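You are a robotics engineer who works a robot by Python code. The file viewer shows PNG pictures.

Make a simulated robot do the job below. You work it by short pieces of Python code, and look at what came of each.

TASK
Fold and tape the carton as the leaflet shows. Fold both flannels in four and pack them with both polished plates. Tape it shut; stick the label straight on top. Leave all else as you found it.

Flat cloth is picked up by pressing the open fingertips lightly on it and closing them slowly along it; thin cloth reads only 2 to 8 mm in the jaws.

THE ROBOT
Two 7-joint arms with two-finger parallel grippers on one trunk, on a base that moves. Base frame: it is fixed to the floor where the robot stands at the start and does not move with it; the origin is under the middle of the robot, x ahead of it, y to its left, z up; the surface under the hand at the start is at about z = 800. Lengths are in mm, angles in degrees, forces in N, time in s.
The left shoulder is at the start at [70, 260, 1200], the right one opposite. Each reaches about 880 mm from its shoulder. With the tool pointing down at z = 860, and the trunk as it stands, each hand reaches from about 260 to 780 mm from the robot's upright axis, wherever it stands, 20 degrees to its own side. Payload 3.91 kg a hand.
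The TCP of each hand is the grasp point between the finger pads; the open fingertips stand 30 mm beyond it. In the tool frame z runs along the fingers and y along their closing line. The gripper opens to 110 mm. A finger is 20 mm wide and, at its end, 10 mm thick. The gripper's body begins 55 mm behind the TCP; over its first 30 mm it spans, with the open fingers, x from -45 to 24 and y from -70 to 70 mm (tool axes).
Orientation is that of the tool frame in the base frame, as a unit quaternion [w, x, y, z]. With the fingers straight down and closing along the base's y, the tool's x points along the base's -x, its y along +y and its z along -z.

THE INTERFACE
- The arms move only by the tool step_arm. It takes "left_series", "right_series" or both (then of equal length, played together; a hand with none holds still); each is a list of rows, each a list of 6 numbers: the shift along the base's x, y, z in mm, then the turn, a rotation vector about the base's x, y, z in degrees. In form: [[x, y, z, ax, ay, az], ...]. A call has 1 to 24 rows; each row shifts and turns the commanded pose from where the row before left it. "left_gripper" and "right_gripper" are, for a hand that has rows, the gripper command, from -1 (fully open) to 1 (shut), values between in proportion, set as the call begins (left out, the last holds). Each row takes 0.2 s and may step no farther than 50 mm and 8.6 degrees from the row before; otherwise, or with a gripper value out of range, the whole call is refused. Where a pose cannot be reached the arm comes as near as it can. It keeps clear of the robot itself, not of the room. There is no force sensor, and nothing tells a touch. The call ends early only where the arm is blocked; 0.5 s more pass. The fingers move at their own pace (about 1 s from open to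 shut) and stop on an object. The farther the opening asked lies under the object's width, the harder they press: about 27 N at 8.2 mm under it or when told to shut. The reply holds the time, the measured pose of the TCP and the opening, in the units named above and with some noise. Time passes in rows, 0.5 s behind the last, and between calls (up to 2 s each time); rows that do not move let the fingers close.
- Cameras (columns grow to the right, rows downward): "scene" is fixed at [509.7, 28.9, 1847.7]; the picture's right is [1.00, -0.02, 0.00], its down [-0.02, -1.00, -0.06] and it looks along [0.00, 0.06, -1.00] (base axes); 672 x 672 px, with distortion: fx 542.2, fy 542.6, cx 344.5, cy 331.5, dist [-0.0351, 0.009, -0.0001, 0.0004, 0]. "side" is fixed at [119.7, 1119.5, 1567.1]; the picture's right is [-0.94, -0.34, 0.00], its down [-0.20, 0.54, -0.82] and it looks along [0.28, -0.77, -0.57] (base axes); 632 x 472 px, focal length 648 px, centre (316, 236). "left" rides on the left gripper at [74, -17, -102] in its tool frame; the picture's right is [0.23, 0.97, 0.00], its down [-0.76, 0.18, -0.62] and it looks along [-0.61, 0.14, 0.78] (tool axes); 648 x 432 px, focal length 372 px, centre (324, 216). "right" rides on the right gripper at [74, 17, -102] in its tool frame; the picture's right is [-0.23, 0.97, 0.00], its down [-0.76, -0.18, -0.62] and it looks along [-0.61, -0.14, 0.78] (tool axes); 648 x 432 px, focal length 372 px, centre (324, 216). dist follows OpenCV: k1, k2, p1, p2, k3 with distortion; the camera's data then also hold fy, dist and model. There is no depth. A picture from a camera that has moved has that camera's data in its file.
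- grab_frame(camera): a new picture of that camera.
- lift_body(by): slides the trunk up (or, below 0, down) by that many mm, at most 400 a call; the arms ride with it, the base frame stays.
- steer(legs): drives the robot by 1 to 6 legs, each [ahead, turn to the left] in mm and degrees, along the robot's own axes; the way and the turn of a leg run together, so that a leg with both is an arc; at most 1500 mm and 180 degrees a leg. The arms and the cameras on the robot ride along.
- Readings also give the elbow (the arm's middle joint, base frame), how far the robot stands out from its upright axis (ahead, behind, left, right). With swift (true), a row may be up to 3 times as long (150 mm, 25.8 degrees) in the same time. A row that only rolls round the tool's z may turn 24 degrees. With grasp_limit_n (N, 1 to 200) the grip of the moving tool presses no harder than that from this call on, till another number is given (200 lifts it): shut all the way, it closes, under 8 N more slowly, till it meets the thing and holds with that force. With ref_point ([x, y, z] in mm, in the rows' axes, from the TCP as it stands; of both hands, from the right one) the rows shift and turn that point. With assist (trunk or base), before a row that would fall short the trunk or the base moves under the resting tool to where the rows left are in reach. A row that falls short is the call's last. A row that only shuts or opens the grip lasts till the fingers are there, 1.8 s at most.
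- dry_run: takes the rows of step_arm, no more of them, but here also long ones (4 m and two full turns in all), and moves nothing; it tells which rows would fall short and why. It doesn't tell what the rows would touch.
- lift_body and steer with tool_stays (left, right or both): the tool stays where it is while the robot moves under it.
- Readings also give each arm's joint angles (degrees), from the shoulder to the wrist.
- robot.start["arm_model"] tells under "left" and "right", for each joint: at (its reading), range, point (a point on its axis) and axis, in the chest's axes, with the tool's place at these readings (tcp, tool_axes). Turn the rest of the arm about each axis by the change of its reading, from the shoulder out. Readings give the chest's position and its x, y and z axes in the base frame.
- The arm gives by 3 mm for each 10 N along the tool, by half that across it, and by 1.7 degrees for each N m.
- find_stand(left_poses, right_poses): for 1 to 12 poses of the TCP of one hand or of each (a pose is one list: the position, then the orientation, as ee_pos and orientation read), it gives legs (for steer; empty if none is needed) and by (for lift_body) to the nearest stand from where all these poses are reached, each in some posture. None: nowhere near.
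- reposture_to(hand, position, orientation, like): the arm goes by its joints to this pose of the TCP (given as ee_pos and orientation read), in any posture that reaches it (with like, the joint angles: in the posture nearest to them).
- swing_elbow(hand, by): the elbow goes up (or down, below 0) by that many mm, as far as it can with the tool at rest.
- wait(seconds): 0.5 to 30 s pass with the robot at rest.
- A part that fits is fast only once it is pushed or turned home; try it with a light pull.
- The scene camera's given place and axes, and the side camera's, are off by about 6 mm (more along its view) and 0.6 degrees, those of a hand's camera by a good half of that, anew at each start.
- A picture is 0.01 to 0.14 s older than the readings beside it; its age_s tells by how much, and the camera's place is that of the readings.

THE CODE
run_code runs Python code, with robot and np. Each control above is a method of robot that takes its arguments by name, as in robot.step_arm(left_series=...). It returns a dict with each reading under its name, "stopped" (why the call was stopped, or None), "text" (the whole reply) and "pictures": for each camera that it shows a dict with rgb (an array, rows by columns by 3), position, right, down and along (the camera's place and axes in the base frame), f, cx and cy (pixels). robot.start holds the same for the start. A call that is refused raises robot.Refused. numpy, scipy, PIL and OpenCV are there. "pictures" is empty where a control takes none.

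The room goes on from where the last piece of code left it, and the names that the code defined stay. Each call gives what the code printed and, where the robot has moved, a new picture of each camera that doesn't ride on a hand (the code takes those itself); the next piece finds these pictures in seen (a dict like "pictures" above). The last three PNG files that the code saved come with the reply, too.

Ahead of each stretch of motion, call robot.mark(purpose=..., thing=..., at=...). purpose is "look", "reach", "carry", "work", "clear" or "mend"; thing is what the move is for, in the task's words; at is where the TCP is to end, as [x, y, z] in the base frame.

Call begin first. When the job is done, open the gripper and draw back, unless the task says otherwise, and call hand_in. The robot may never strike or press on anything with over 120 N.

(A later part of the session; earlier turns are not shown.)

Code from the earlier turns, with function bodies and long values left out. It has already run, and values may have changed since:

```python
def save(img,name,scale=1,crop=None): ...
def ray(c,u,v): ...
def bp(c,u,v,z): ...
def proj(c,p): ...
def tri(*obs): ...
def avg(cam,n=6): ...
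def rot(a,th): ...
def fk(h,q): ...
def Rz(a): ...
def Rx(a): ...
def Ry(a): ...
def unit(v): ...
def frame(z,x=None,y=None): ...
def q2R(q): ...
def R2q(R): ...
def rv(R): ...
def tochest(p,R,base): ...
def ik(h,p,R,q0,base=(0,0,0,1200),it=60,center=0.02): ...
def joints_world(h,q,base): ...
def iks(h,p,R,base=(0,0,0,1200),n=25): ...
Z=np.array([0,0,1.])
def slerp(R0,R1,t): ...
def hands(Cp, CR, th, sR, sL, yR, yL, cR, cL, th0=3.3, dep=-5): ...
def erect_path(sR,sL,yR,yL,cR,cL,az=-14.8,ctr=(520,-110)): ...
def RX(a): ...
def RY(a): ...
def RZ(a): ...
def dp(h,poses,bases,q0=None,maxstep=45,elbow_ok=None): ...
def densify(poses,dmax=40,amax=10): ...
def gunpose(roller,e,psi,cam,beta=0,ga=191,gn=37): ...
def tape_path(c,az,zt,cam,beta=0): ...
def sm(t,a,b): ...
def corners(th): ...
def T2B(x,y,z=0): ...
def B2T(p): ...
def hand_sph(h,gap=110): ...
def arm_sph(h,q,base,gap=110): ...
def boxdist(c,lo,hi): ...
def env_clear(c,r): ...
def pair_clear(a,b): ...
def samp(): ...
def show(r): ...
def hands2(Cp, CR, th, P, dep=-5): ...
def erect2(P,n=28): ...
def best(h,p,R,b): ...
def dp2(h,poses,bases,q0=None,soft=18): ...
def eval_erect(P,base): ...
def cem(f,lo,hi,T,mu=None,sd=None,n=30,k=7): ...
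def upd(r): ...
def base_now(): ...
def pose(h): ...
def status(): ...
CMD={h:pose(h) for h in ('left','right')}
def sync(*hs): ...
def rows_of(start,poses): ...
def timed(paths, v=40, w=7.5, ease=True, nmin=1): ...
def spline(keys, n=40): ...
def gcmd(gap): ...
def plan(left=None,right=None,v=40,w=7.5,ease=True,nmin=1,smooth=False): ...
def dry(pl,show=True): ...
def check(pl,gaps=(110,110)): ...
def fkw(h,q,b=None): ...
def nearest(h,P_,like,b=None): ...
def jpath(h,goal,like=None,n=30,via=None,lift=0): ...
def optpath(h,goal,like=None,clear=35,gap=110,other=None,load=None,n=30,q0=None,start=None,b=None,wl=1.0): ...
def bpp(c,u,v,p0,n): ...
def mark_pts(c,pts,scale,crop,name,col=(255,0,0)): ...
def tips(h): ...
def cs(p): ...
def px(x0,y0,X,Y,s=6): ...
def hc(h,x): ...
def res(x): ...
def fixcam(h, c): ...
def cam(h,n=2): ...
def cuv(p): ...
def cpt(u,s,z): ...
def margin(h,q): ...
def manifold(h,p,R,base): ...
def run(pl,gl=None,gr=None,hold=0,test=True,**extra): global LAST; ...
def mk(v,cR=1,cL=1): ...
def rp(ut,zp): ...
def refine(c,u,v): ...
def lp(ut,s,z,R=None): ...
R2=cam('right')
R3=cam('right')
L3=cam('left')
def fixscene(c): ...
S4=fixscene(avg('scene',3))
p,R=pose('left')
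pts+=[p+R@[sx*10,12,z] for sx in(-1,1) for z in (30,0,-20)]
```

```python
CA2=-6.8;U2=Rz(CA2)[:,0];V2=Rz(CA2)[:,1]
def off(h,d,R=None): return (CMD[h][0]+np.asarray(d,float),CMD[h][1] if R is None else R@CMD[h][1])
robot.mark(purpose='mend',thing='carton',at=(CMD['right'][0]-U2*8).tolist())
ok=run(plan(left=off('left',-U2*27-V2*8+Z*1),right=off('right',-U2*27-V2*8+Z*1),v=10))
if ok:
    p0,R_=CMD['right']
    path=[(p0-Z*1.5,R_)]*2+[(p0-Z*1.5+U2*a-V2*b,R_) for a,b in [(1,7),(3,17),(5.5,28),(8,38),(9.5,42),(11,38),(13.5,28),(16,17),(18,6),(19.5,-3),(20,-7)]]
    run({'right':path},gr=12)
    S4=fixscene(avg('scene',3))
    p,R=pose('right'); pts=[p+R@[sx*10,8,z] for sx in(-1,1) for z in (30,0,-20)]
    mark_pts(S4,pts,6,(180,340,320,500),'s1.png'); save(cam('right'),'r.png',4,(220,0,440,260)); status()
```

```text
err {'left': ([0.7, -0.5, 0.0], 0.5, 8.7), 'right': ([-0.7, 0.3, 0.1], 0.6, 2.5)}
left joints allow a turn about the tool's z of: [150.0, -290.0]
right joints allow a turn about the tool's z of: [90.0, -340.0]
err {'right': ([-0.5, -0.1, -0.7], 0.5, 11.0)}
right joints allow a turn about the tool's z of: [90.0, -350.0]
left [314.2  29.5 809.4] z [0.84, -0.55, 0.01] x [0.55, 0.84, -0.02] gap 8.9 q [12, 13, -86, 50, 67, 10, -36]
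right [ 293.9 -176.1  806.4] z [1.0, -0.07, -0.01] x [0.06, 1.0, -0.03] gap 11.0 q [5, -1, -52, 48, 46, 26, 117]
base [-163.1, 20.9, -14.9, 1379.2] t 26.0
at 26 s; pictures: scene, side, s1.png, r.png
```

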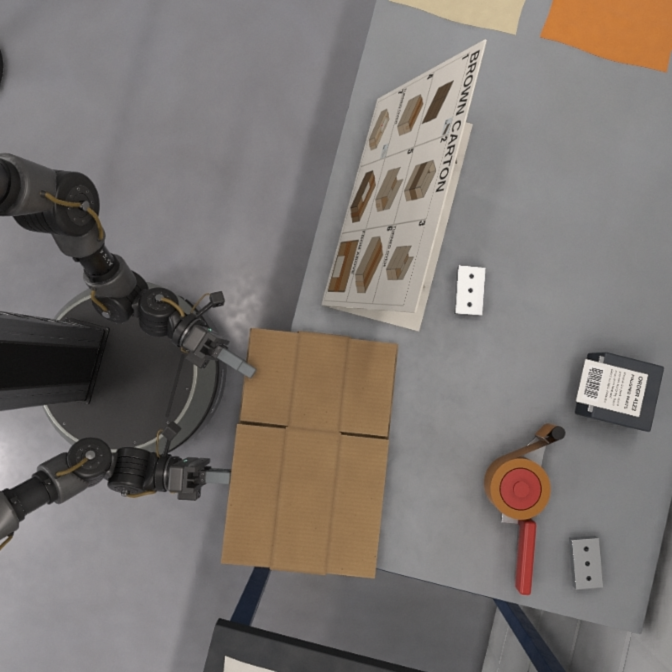

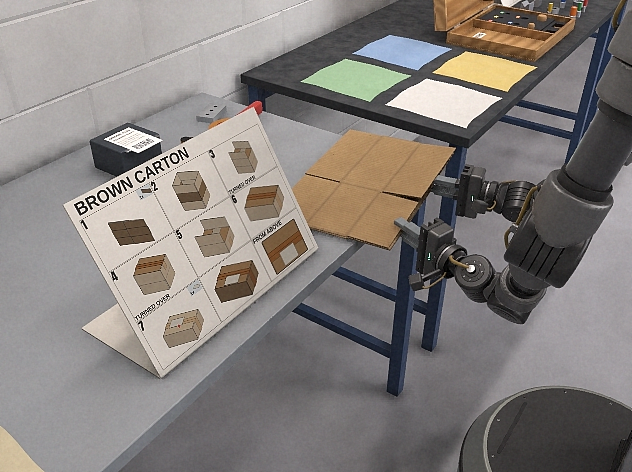

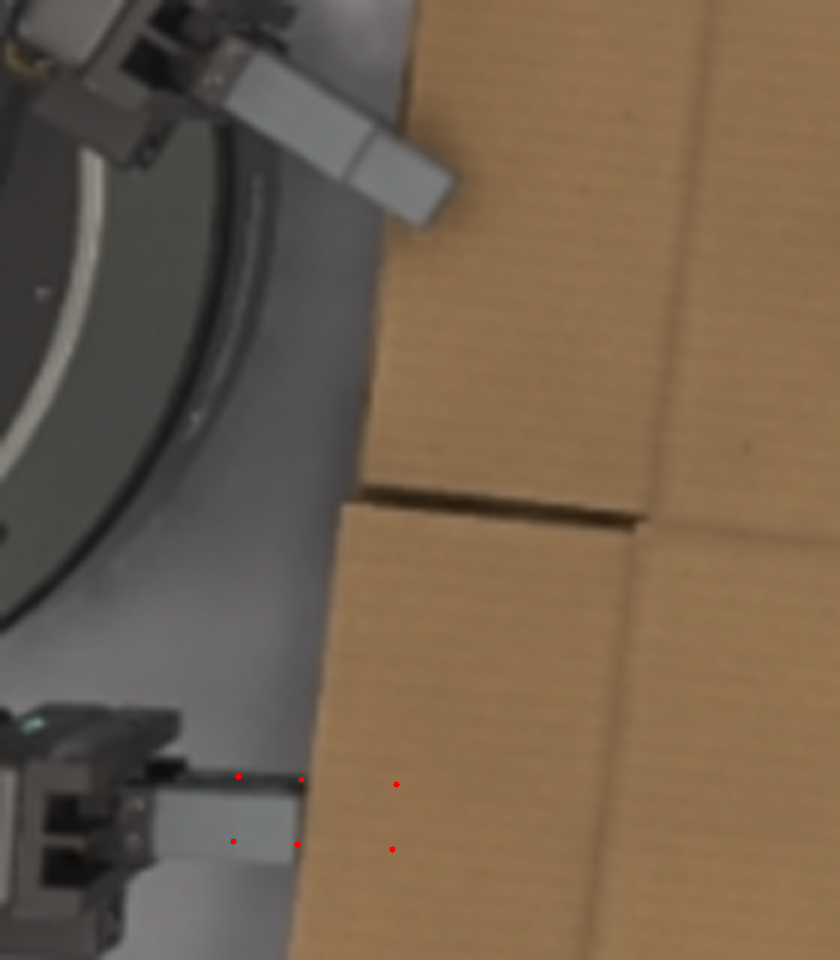

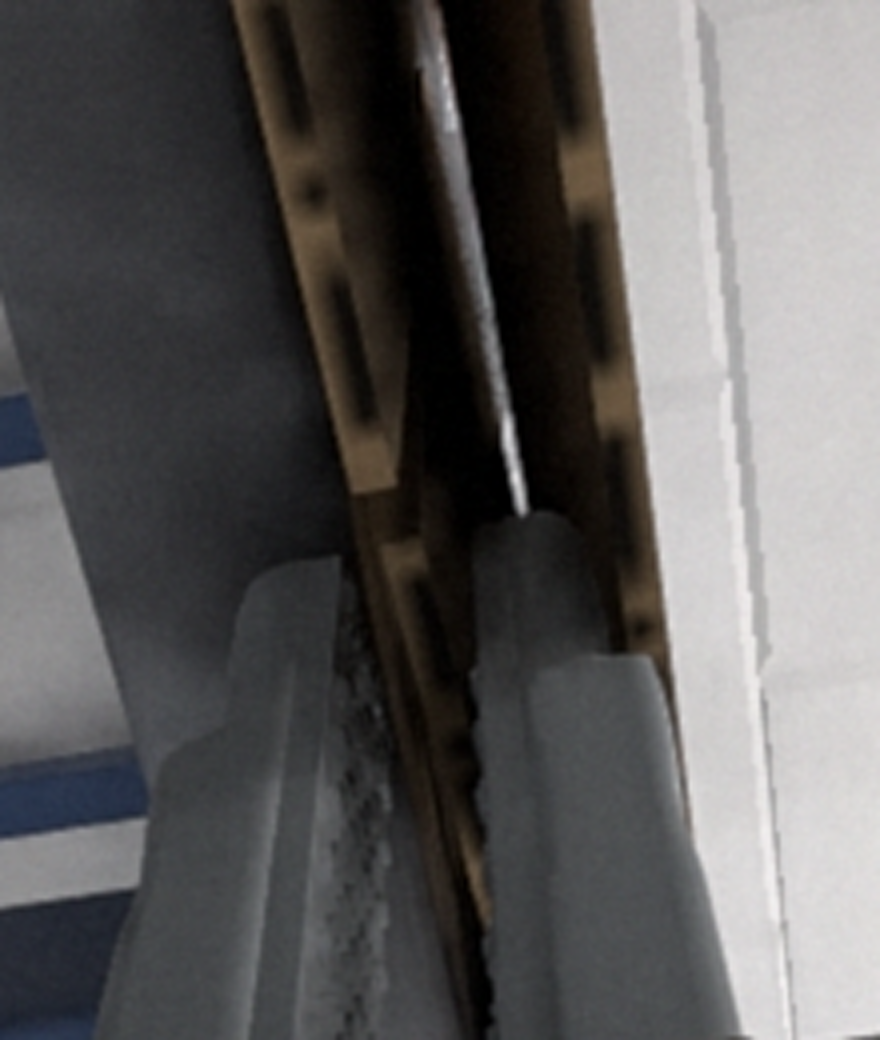

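```python
robot.mark(purpose='reach',thing='carton',at=(CMD['right'][0]+Z*1.5).tolist())
run({'right':[off('right',Z*1.5)]},gr=0)
for n,(u,v,z) in {'nl':(251.5,328,812),'slot':(180+343/6,340+503/6,822),'nr':(222,564,820),'fr':(374,577,815),'fl':(397,344,808)}.items(): print(n,bp(S4,u,v,z))
cB=bp(S4,251.5,328,812)-U2*3.5
def cpt2(u,s,z): return np.r_[(cB+U2*u-V2*s)[:2],z]
def cuv2(p): return np.array([(p-cB)@U2,-(p-cB)@V2,p[2]])
print(cuv2(pose('left')[0]),cuv2(pose('right')[0]))
RgL=Rz(CA2)@Rx(-1.5)@frame(Rz(-27)[:,0],x=[0,1,0])
def lp2(ut,s,zp,g=12,R=None):
    R=RgL if R is None else R
    return (cpt2(ut,s,zp)-R@[9.5,-(g/2+0.8),29.7],R)
robot.mark(purpose='reach',thing='carton',at=lp2(25,160,814)[0].tolist())
p0,R_=CMD['left']
pl=plan(left=[(p0-R_[:,2]*14-U2*6,R_),(p0-R_[:,2]*22-U2*18,R_),lp2(-12,125,812,20)],v=14)
pl['left']=[CMD['left']]*2+pl['left']
run(pl,gl=20)
L2=cam('left'); save(L2,'l.png',6,(230,0,400,200)); status()
```

```text
err {'right': ([-0.4, 0.0, -1.0], 0.6, 2.7)}
right joints allow a turn about the tool's z of: [90.0, -340.0]
nl [337.1 100.9 812. ]
slot [310.7 -79.7 822. ]
nr [ 280. -339.  820.]
fr [ 562.9 -368.5  815. ]
fl [615.6  66.  808. ]
[-10.8  74.2 809.1] [ -6.5 280.1 807.6]
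err {'left': ([-0.1, -0.1, 0.2], 0.3, 19.9)}
left joints allow a turn about the tool's z of: [140.0, -280.0]
left [276.9 -12.6 822.9] z [0.83, -0.55, 0.02] x [0.55, 0.83, -0.02] gap 19.9 q [10, 11, -88, 56, 68, 8, -44]
right [ 294.1 -176.   807.9] z [1.0, -0.06, -0.01] x [0.06, 1.0, -0.03] gap 2.5 q [5, -1, -52, 49, 46, 25, 117]
base [-163.0, 21.2, -14.9, 1379.2] t 29.4
at 29 s; pictures: scene, side, l.png
```

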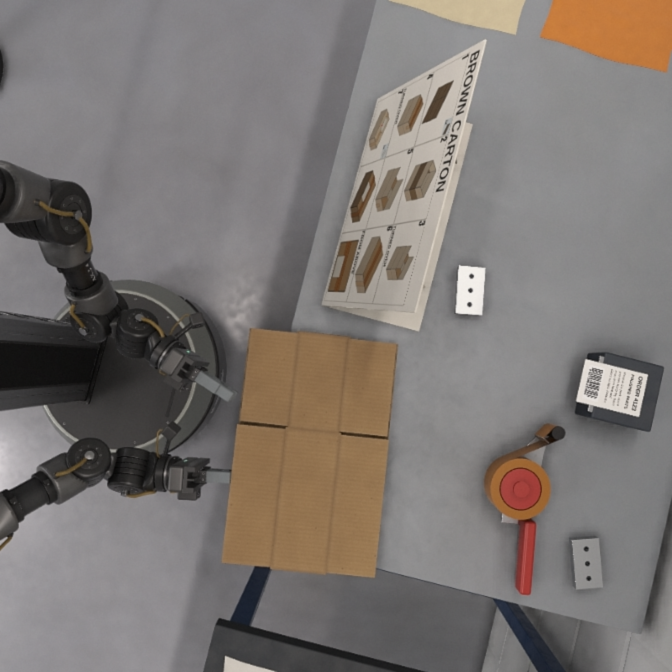

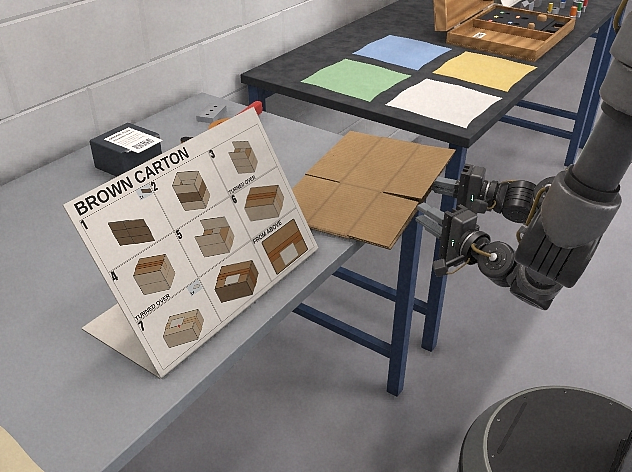

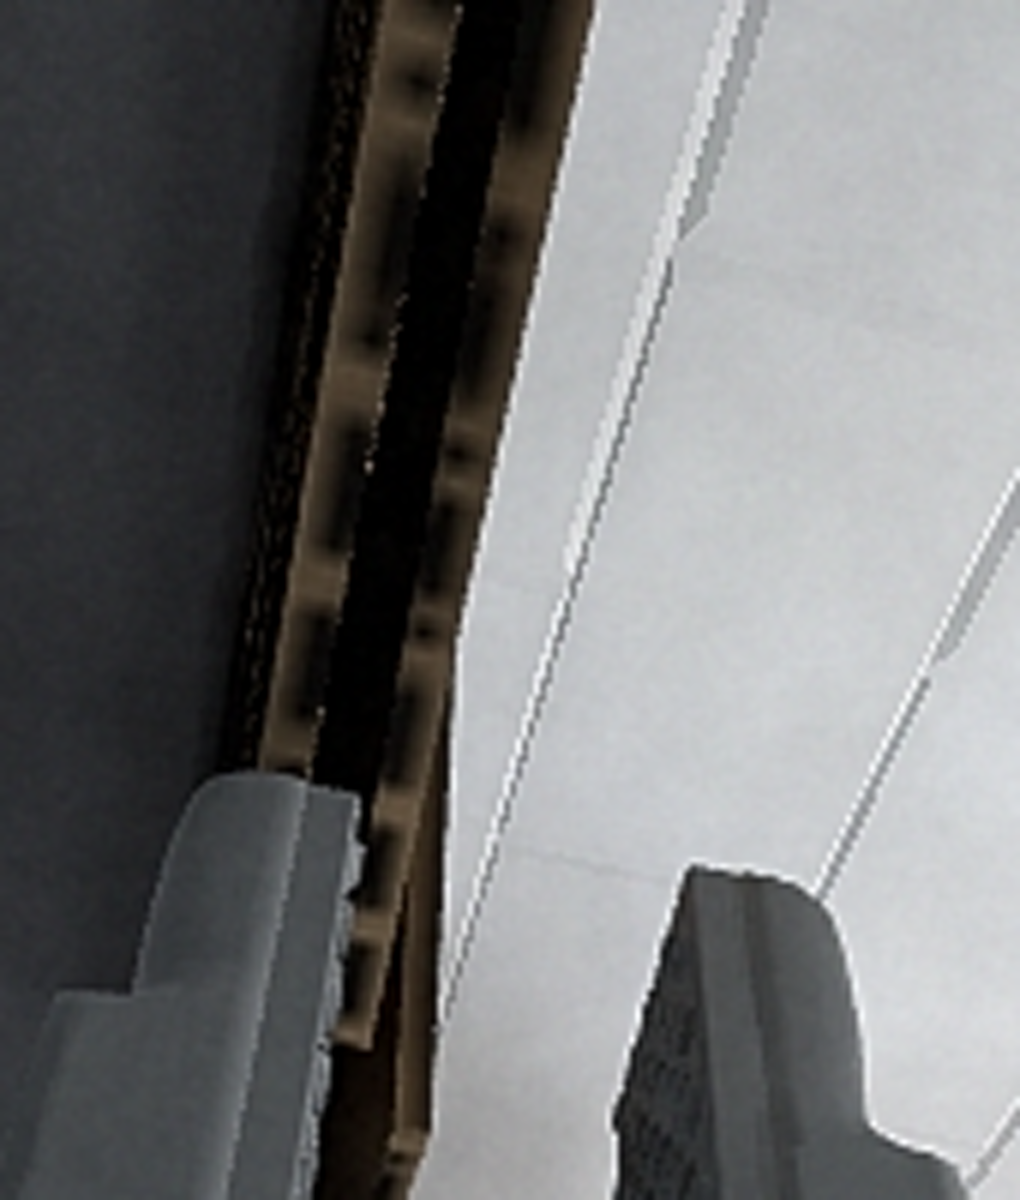

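```python
for n,(X,Y,u) in {'b_low':(330,300,0),'b_up':(402,300,0),'t_low':(468,300,3.5),'t_up':(535,300,3.5),'b_low2':(262,750,0),'b_up2':(315,750,0),'t_low2':(383,750,3.5),'t_up2':(430,750,3.5),'t_end':(335,1042,3.5),'t_end2':(372,1048,3.5),'tl':(392,1135,0)}.items(): print(n,cuv2(bpp(L2,*px(230,0,X,Y),cB+U2*u,U2)))
S4=fixscene(avg('scene',3))
p,R=pose('left'); pts=[p+R@[sx*10,y,30] for sx in(-1,1) for y in (20,-10.8)]+[cpt2(3.5,s,817) for s in (100,130,160,175)]
mark_pts(S4,pts,12,(190,370,270,440),'s1.png'); print(cuv2(p+R@[9.5,-10.8,29.7]))
```

```text
b_low [  0.   98.1 805.1]
b_up [  0.   96.9 808.9]
t_low [  3.5  98.9 812.5]
t_up [  3.5  97.7 816.1]
b_low2 [  0.  137.8 805.6]
b_up2 [  0.  136.5 809.2]
t_low2 [  3.5 139.4 814. ]
t_up2 [  3.5 138.2 817.2]
t_end [  3.5 181.  816.1]
t_end2 [  3.5 180.8 819.4]
tl [ -0.  189.5 823. ]
[-12.  125.1 812.4]
at 29 s; pictures: s1.png
```

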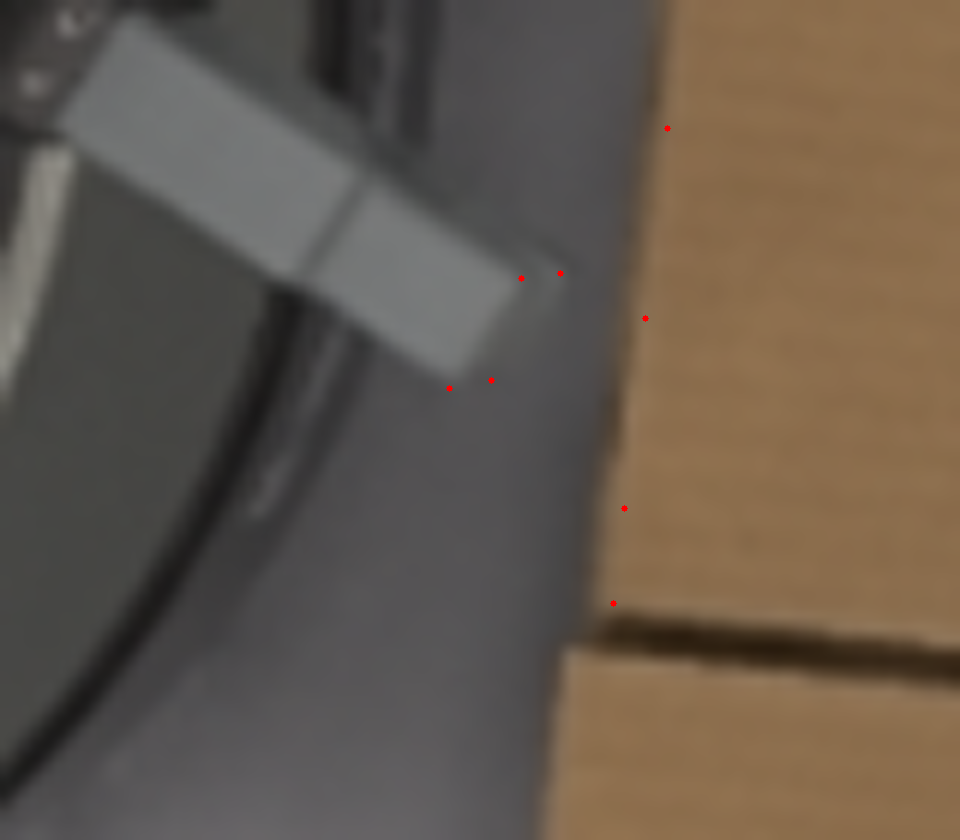

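```python
robot.mark(purpose='reach',thing='carton',at=lp2(4,158,809.5,20)[0].tolist())
pl=plan(left=[lp2(-8,145,818,20),lp2(-3,156,820.5,20)],v=10)
pl['left']+=[lp2(1,158,820.5,20),lp2(3.5,158,820,20),lp2(3.5,158,817,20),lp2(3.5,158,814,20),lp2(3.5,158,811.5,20),lp2(4.5,158,809.5,20)]
check(pl,(20,3))
run(pl)
L2=cam('left'); save(L2,'l.png',6,(230,0,400,200)); status()
```

```text
n 11 {'pair': (25, 5), 'Ltable': (43, 10), 'Rtable': (5, 0)} {'left': (16, 2, [11, 6, -84, 50, 65, 10, -44])}
err {'left': ([-1.6, -0.2, 0.8], 0.3, 19.4)}
left joints allow a turn about the tool's z of: [150.0, -270.0]
left [287.9 -47.4 821. ] z [0.83, -0.56, 0.02] x [0.56, 0.83, -0.02] gap 19.4 q [12, 5, -85, 49, 66, 9, -43]
right [ 295.3 -176.8  807.9] z [1.0, -0.08, -0.01] x [0.08, 1.0, -0.03] gap 2.7 q [5, -1, -51, 48, 46, 25, 116]
base [-163.2, 20.9, -14.9, 1379.3] t 32.0
at 32 s; pictures: scene, side, l.png
```

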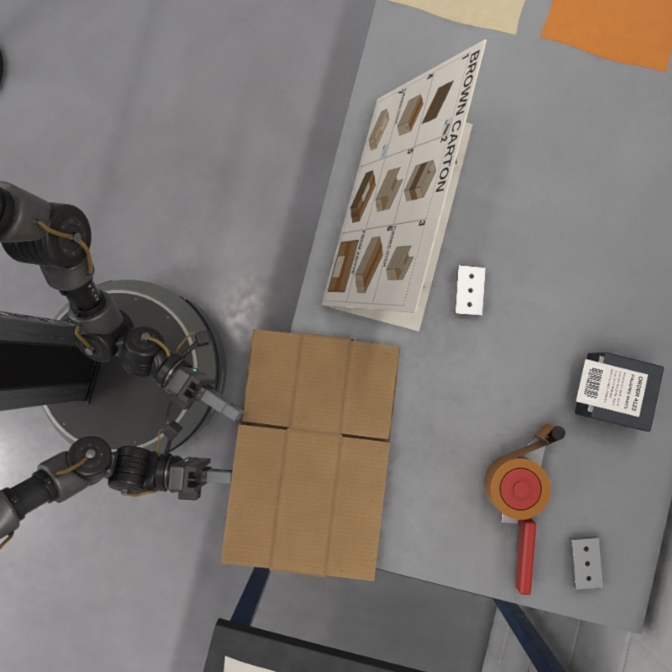

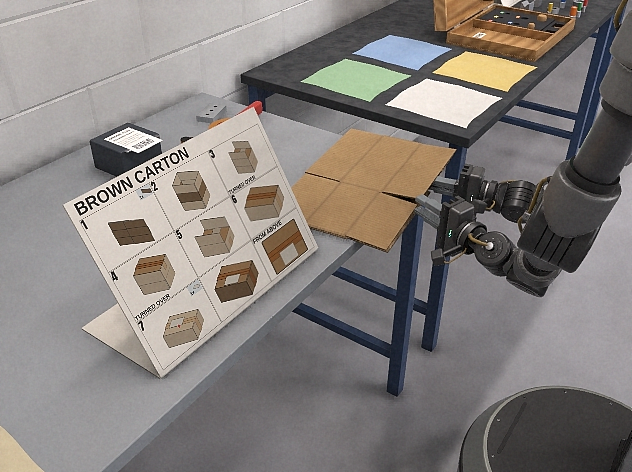

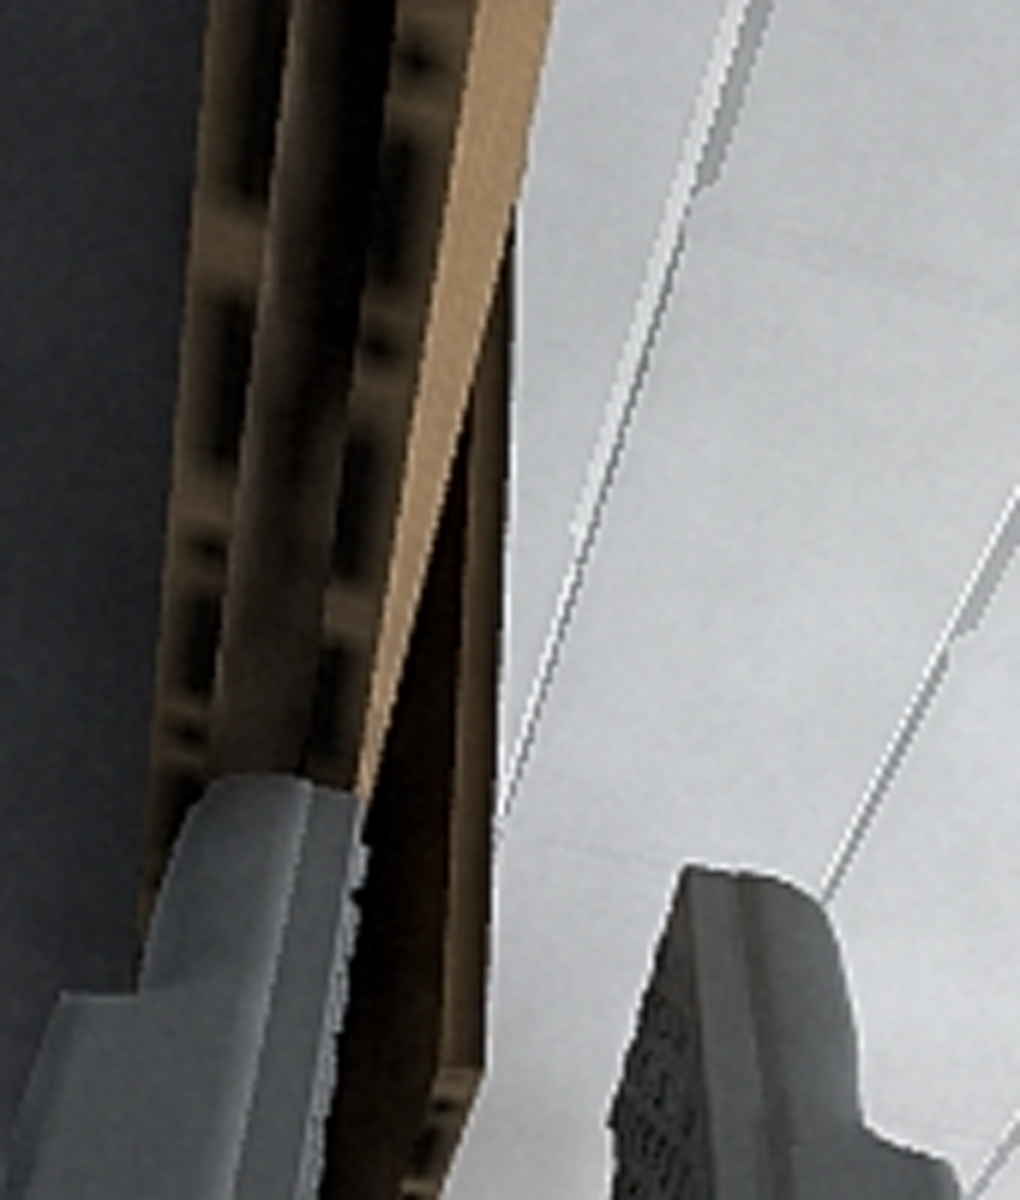

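```python
robot.mark(purpose='mend',thing='carton',at=lp2(1.2,158,808.5,20)[0].tolist())
run({'left':[lp2(2.8,158,809,20),lp2(1.2,158,808.5,20)]})
L2=cam('left'); save(L2,'l.png',6,(230,0,400,200)); status()
```

```text
err {'left': ([-0.0, -0.4, 1.1], 0.5, 19.4)}
left joints allow a turn about the tool's z of: [150.0, -270.0]
left [286.2 -47.2 820.3] z [0.83, -0.55, 0.02] x [0.55, 0.83, -0.02] gap 19.4 q [11, 5, -85, 49, 66, 10, -43]
right [ 294.3 -176.5  807.5] z [1.0, -0.07, -0.01] x [0.07, 1.0, -0.03] gap 2.7 q [5, -1, -52, 49, 46, 25, 117]
base [-163.2, 20.8, -14.9, 1379.2] t 32.8
at 33 s; pictures: scene, side, l.png
```

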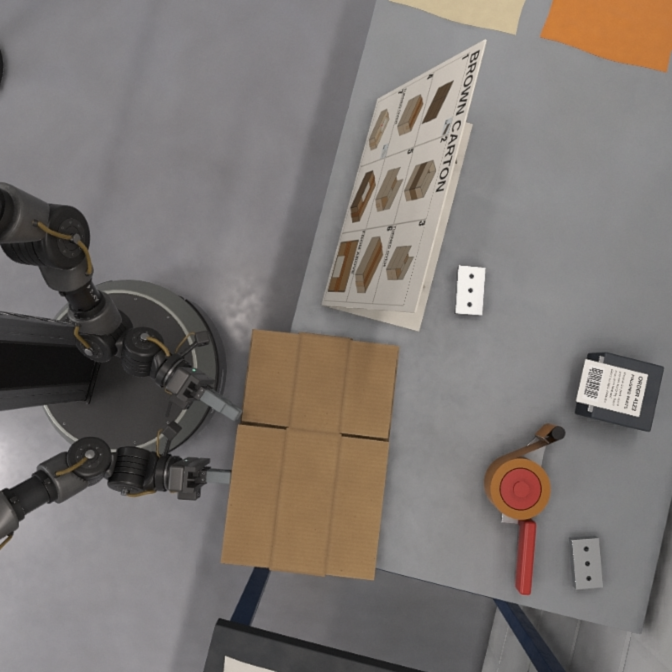

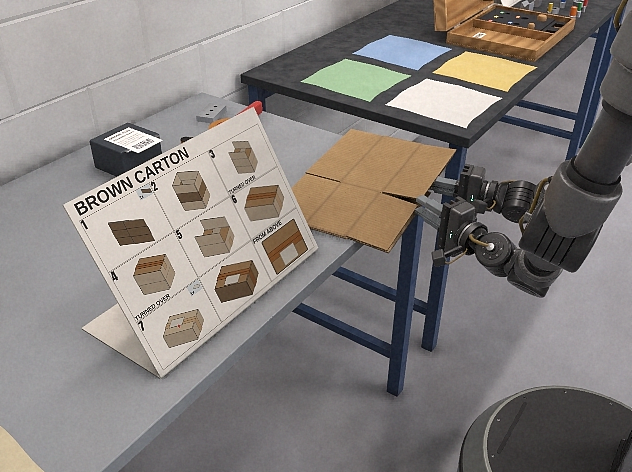

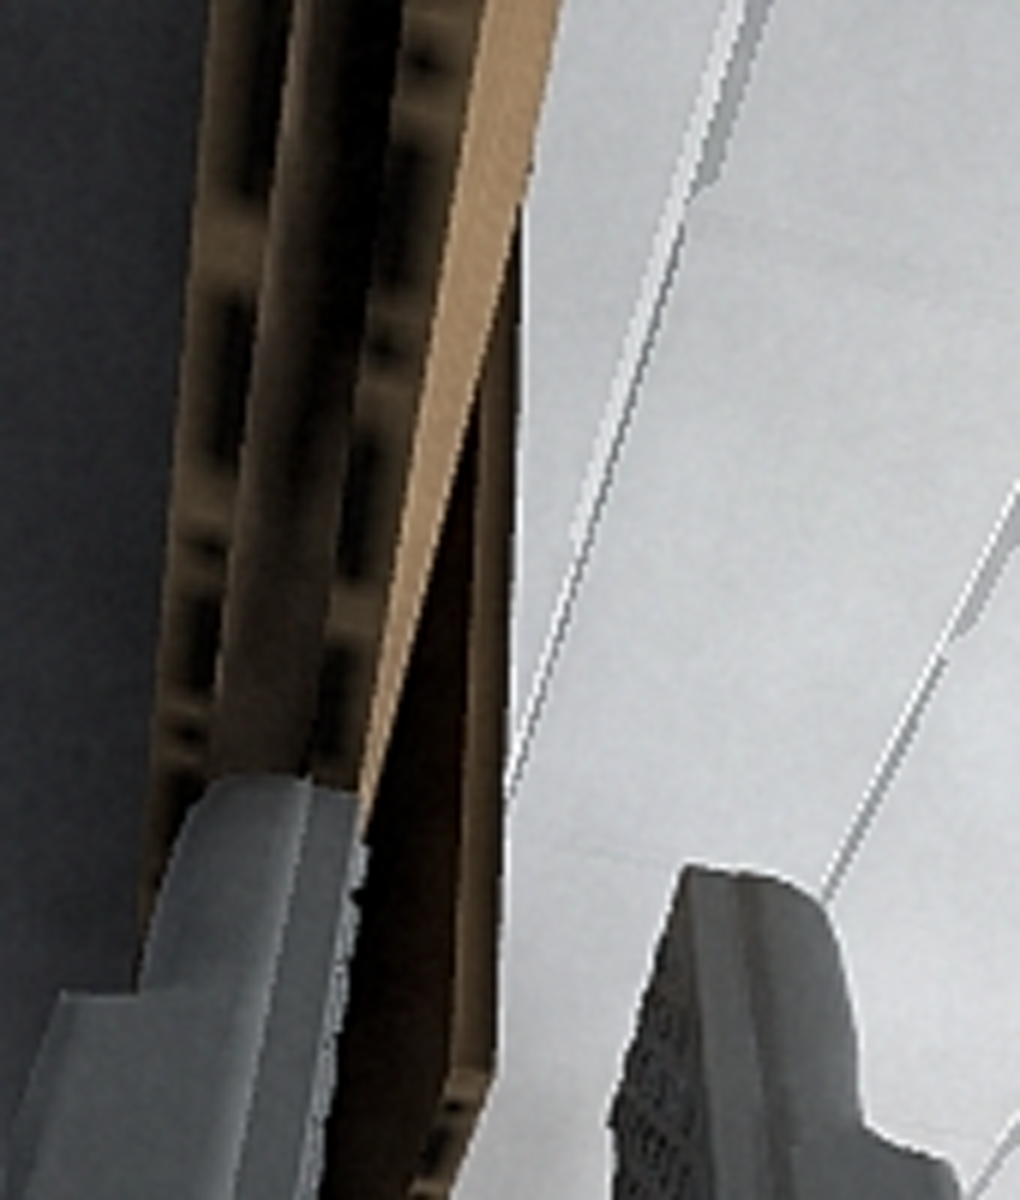

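```python
robot.mark(purpose='mend',thing='carton',at=lp2(1.0,143,802,20)[0].tolist())
run({'left':[lp2(1.1,155,807.5,20),lp2(1.0,151,805.5,20),lp2(1.0,147,803.5,20),lp2(1.0,143,802,20)]})
L2=cam('left'); save(L2,'l.png',6,(230,0,400,200)); status()
```

```text
err {'left': ([-0.5, -4.2, 3.0], 1.0, 18.8)}
left joints allow a turn about the tool's z of: [150.0, -280.0]
left [287.3 -36.1 815.7] z [0.83, -0.56, 0.03] x [0.56, 0.83, -0.03] gap 18.8 q [11, 6, -84, 47, 66, 12, -41]
right [ 294.  -174.9  809.5] z [1.0, -0.07, 0.0] x [0.07, 1.0, -0.04] gap 2.7 q [5, -1, -52, 48, 46, 26, 117]
base [-164.0, 20.8, -14.9, 1379.3] t 34.0
at 34 s; pictures: scene, side, l.png
```

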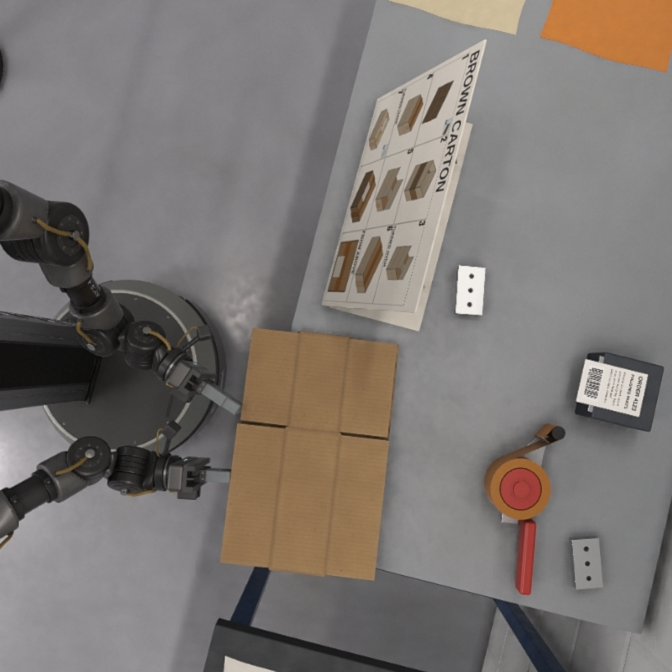

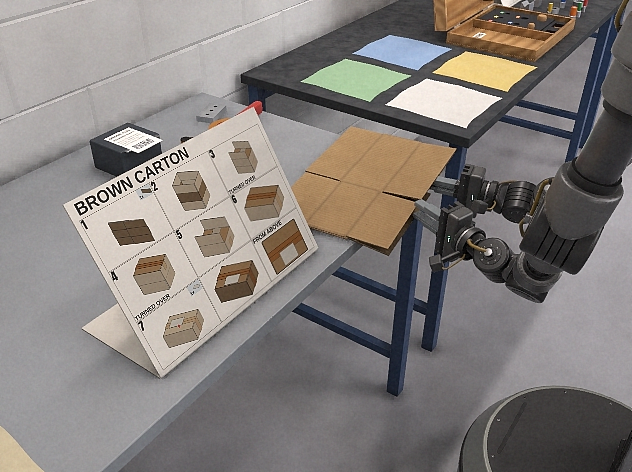

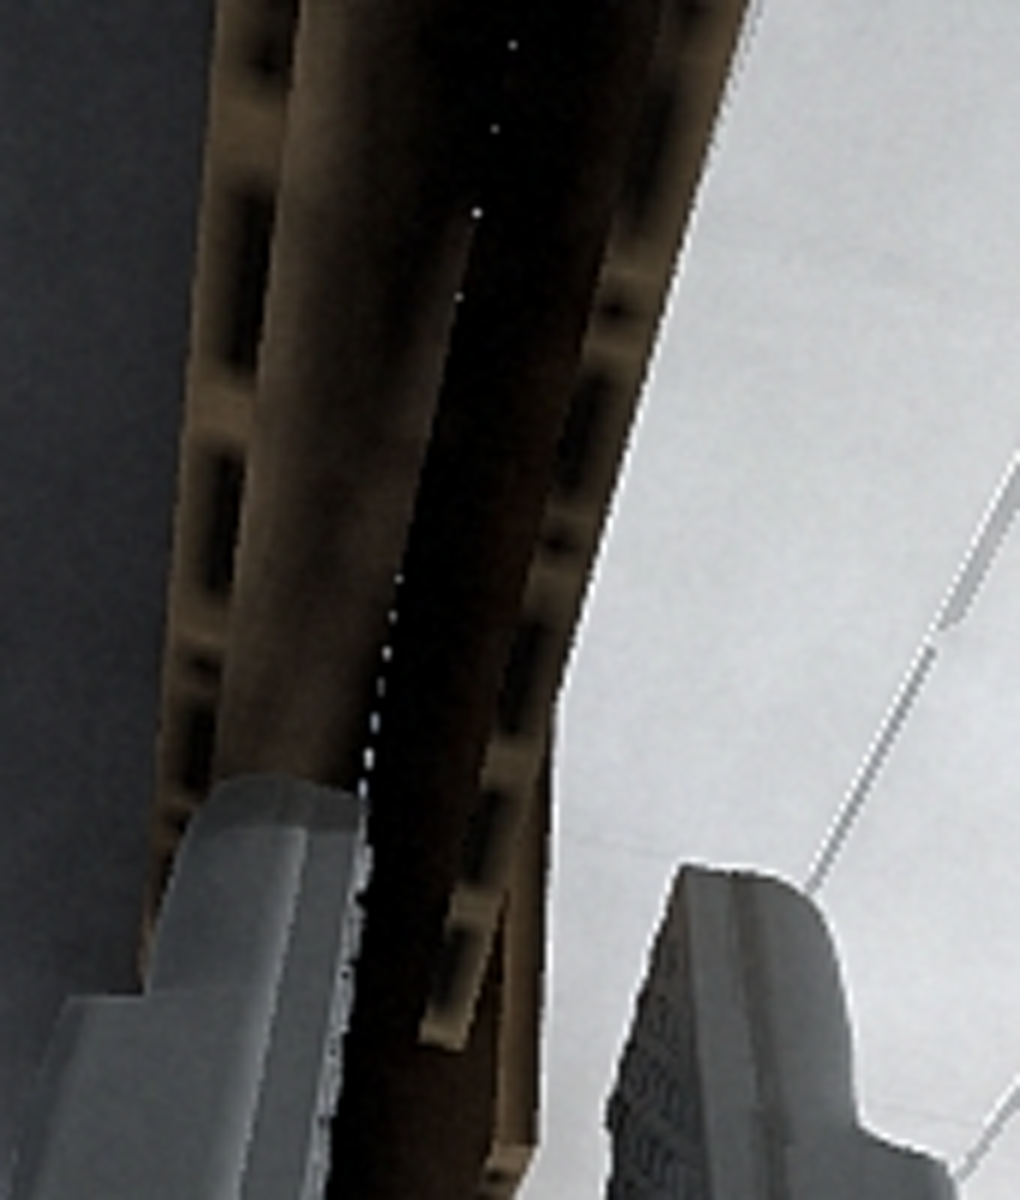

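```python
robot.mark(purpose='reach',thing='carton',at=lp2(24.5,163,815,20)[0].tolist())
keys=[(2,148,803.5),(4,154,805),(6,160,806.5),(7,162,810),(7.5,160,814),(9,152,815),(11.5,141,815),(14,130,815),(15.5,125,815),(17,130,815),(19.5,141,815),(22,152,815),(24,160,815),(24.5,163,815)]
pl={'left':[lp2(u,s,z,20) for u,s,z in keys]}
pl['right']=[off('right',Z*min(3,max(0,i-2))) for i in range(len(keys))]
check(pl,(20,3))
run(pl)
L2=cam('left'); save(L2,'l.png',6,(230,0,400,200)); status()
S4=fixscene(avg('scene',3))
p,R=pose('left'); pts=[p+R@[sx*10,y,30] for sx in(-1,1) for y in (20,)]
mark_pts(S4,pts,6,(170,320,330,500),'s1.png')
```

```text
n 14 {'pair': (24, 3), 'Ltable': (24, 13), 'Rtable': (5, 13)} {'left': (17, 2, [13, 5, -82, 50, 62, 10, -44]), 'right': (10, 3, [9, 1, -66, 44, 57, 17, 128])}
err {'left': ([-0.2, 0.6, 0.2], 0.4, 19.6), 'right': ([0.7, -0.9, -1.0], 1.0, 2.7)}
left joints allow a turn about the tool's z of: [160.0, -270.0]
right joints allow a turn about the tool's z of: [90.0, -340.0]
left [308.6 -53.9 825.9] z [0.83, -0.55, 0.02] x [0.55, 0.83, -0.02] gap 19.6 q [13, 5, -83, 49, 63, 9, -43]
right [ 295.1 -176.9  810.6] z [1.0, -0.08, -0.01] x [0.08, 1.0, -0.04] gap 2.7 q [5, -1, -52, 50, 46, 24, 116]
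base [-163.1, 20.9, -14.9, 1379.2] t 37.3
at 37 s; pictures: scene, side, l.png, s1.png
```

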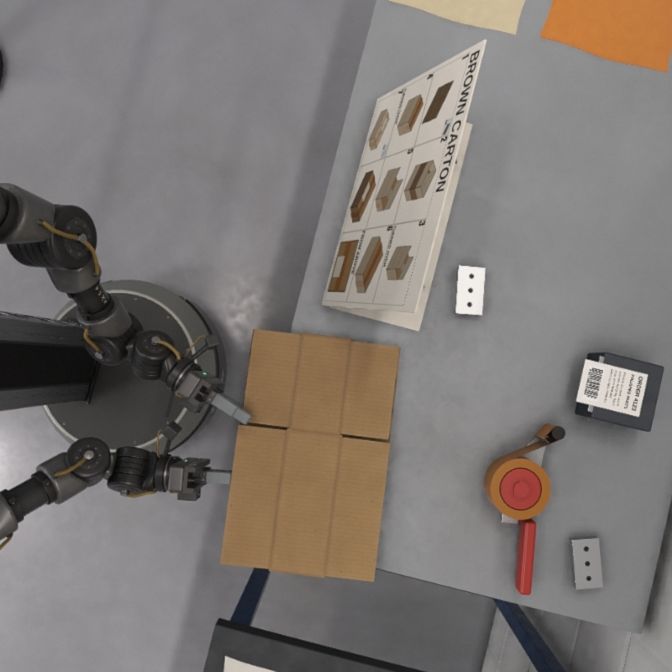

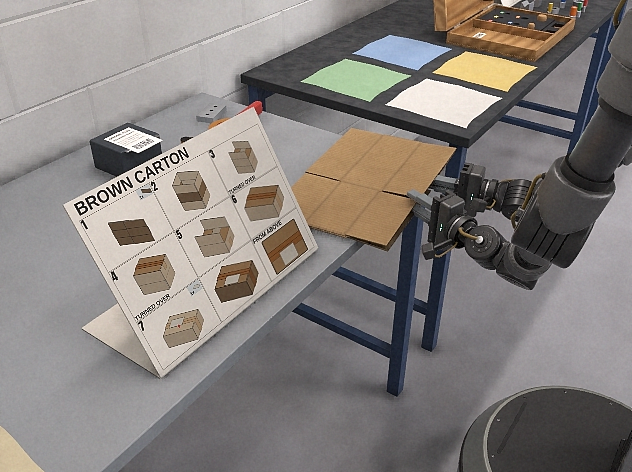

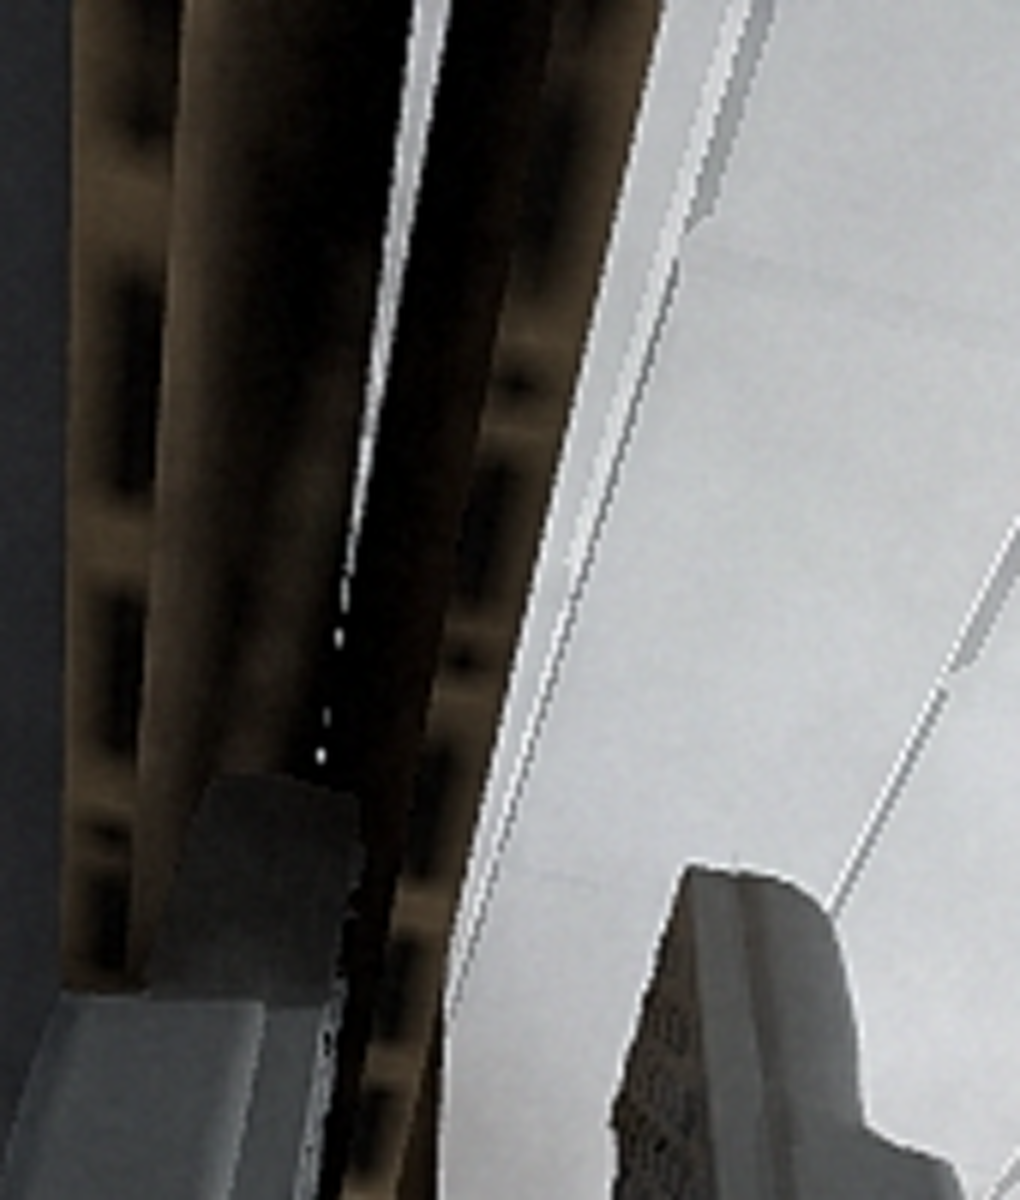

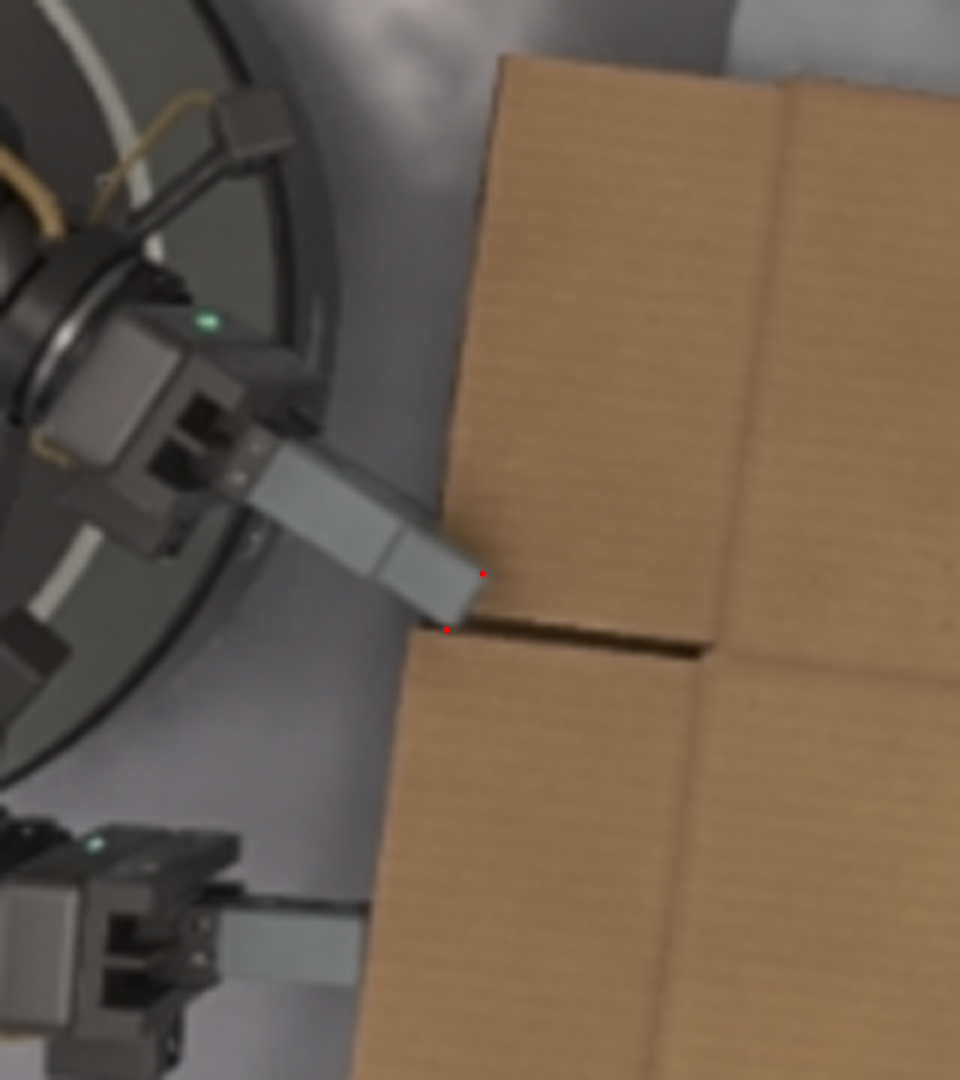

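```python
robot.mark(purpose='reach',thing='carton',at=lp2(33,152,817,20)[0].tolist())
keys=[(24.5,162,816),(25,158,817),(26.5,151,817.5),(28.5,143,817.5),(30,139,817.5),(31.5,144,817.5),(33,152,817.5)]
run({'left':[lp2(u,s,z,20) for u,s,z in keys]},gl=9)
run({'left':[CMD['left']]},gl=0)
L2=cam('left');R2=cam('right'); save(np.concatenate([L2['rgb'][0:260,220:440],R2['rgb'][0:260,220:440]],1),'lr.png',3); status()
S4=fixscene(avg('scene',3))
p,R=pose('left'); pts=[p+R@[sx*10,y,30] for sx in(-1,1) for y in (12,)]
mark_pts(S4,pts,4,(170,310,420,600),'s1.png')
```

```text
err {'left': ([-0.6, 1.3, -0.4], 0.3, 8.9)}
left joints allow a turn about the tool's z of: [160.0, -270.0]
err {'left': ([-0.7, 1.1, -0.4], 0.2, 2.5)}
left joints allow a turn about the tool's z of: [160.0, -270.0]
left [317.8 -43.5 827.8] z [0.83, -0.56, 0.02] x [0.56, 0.83, -0.02] gap 2.5 q [14, 7, -83, 51, 62, 9, -43]
right [ 295.6 -177.7  811.8] z [1.0, -0.07, -0.01] x [0.07, 1.0, -0.03] gap 2.5 q [5, 0, -52, 50, 46, 24, 116]
base [-162.9, 21.1, -14.9, 1379.2] t 39.7
at 40 s; pictures: scene, side, lr.png, s1.png
```

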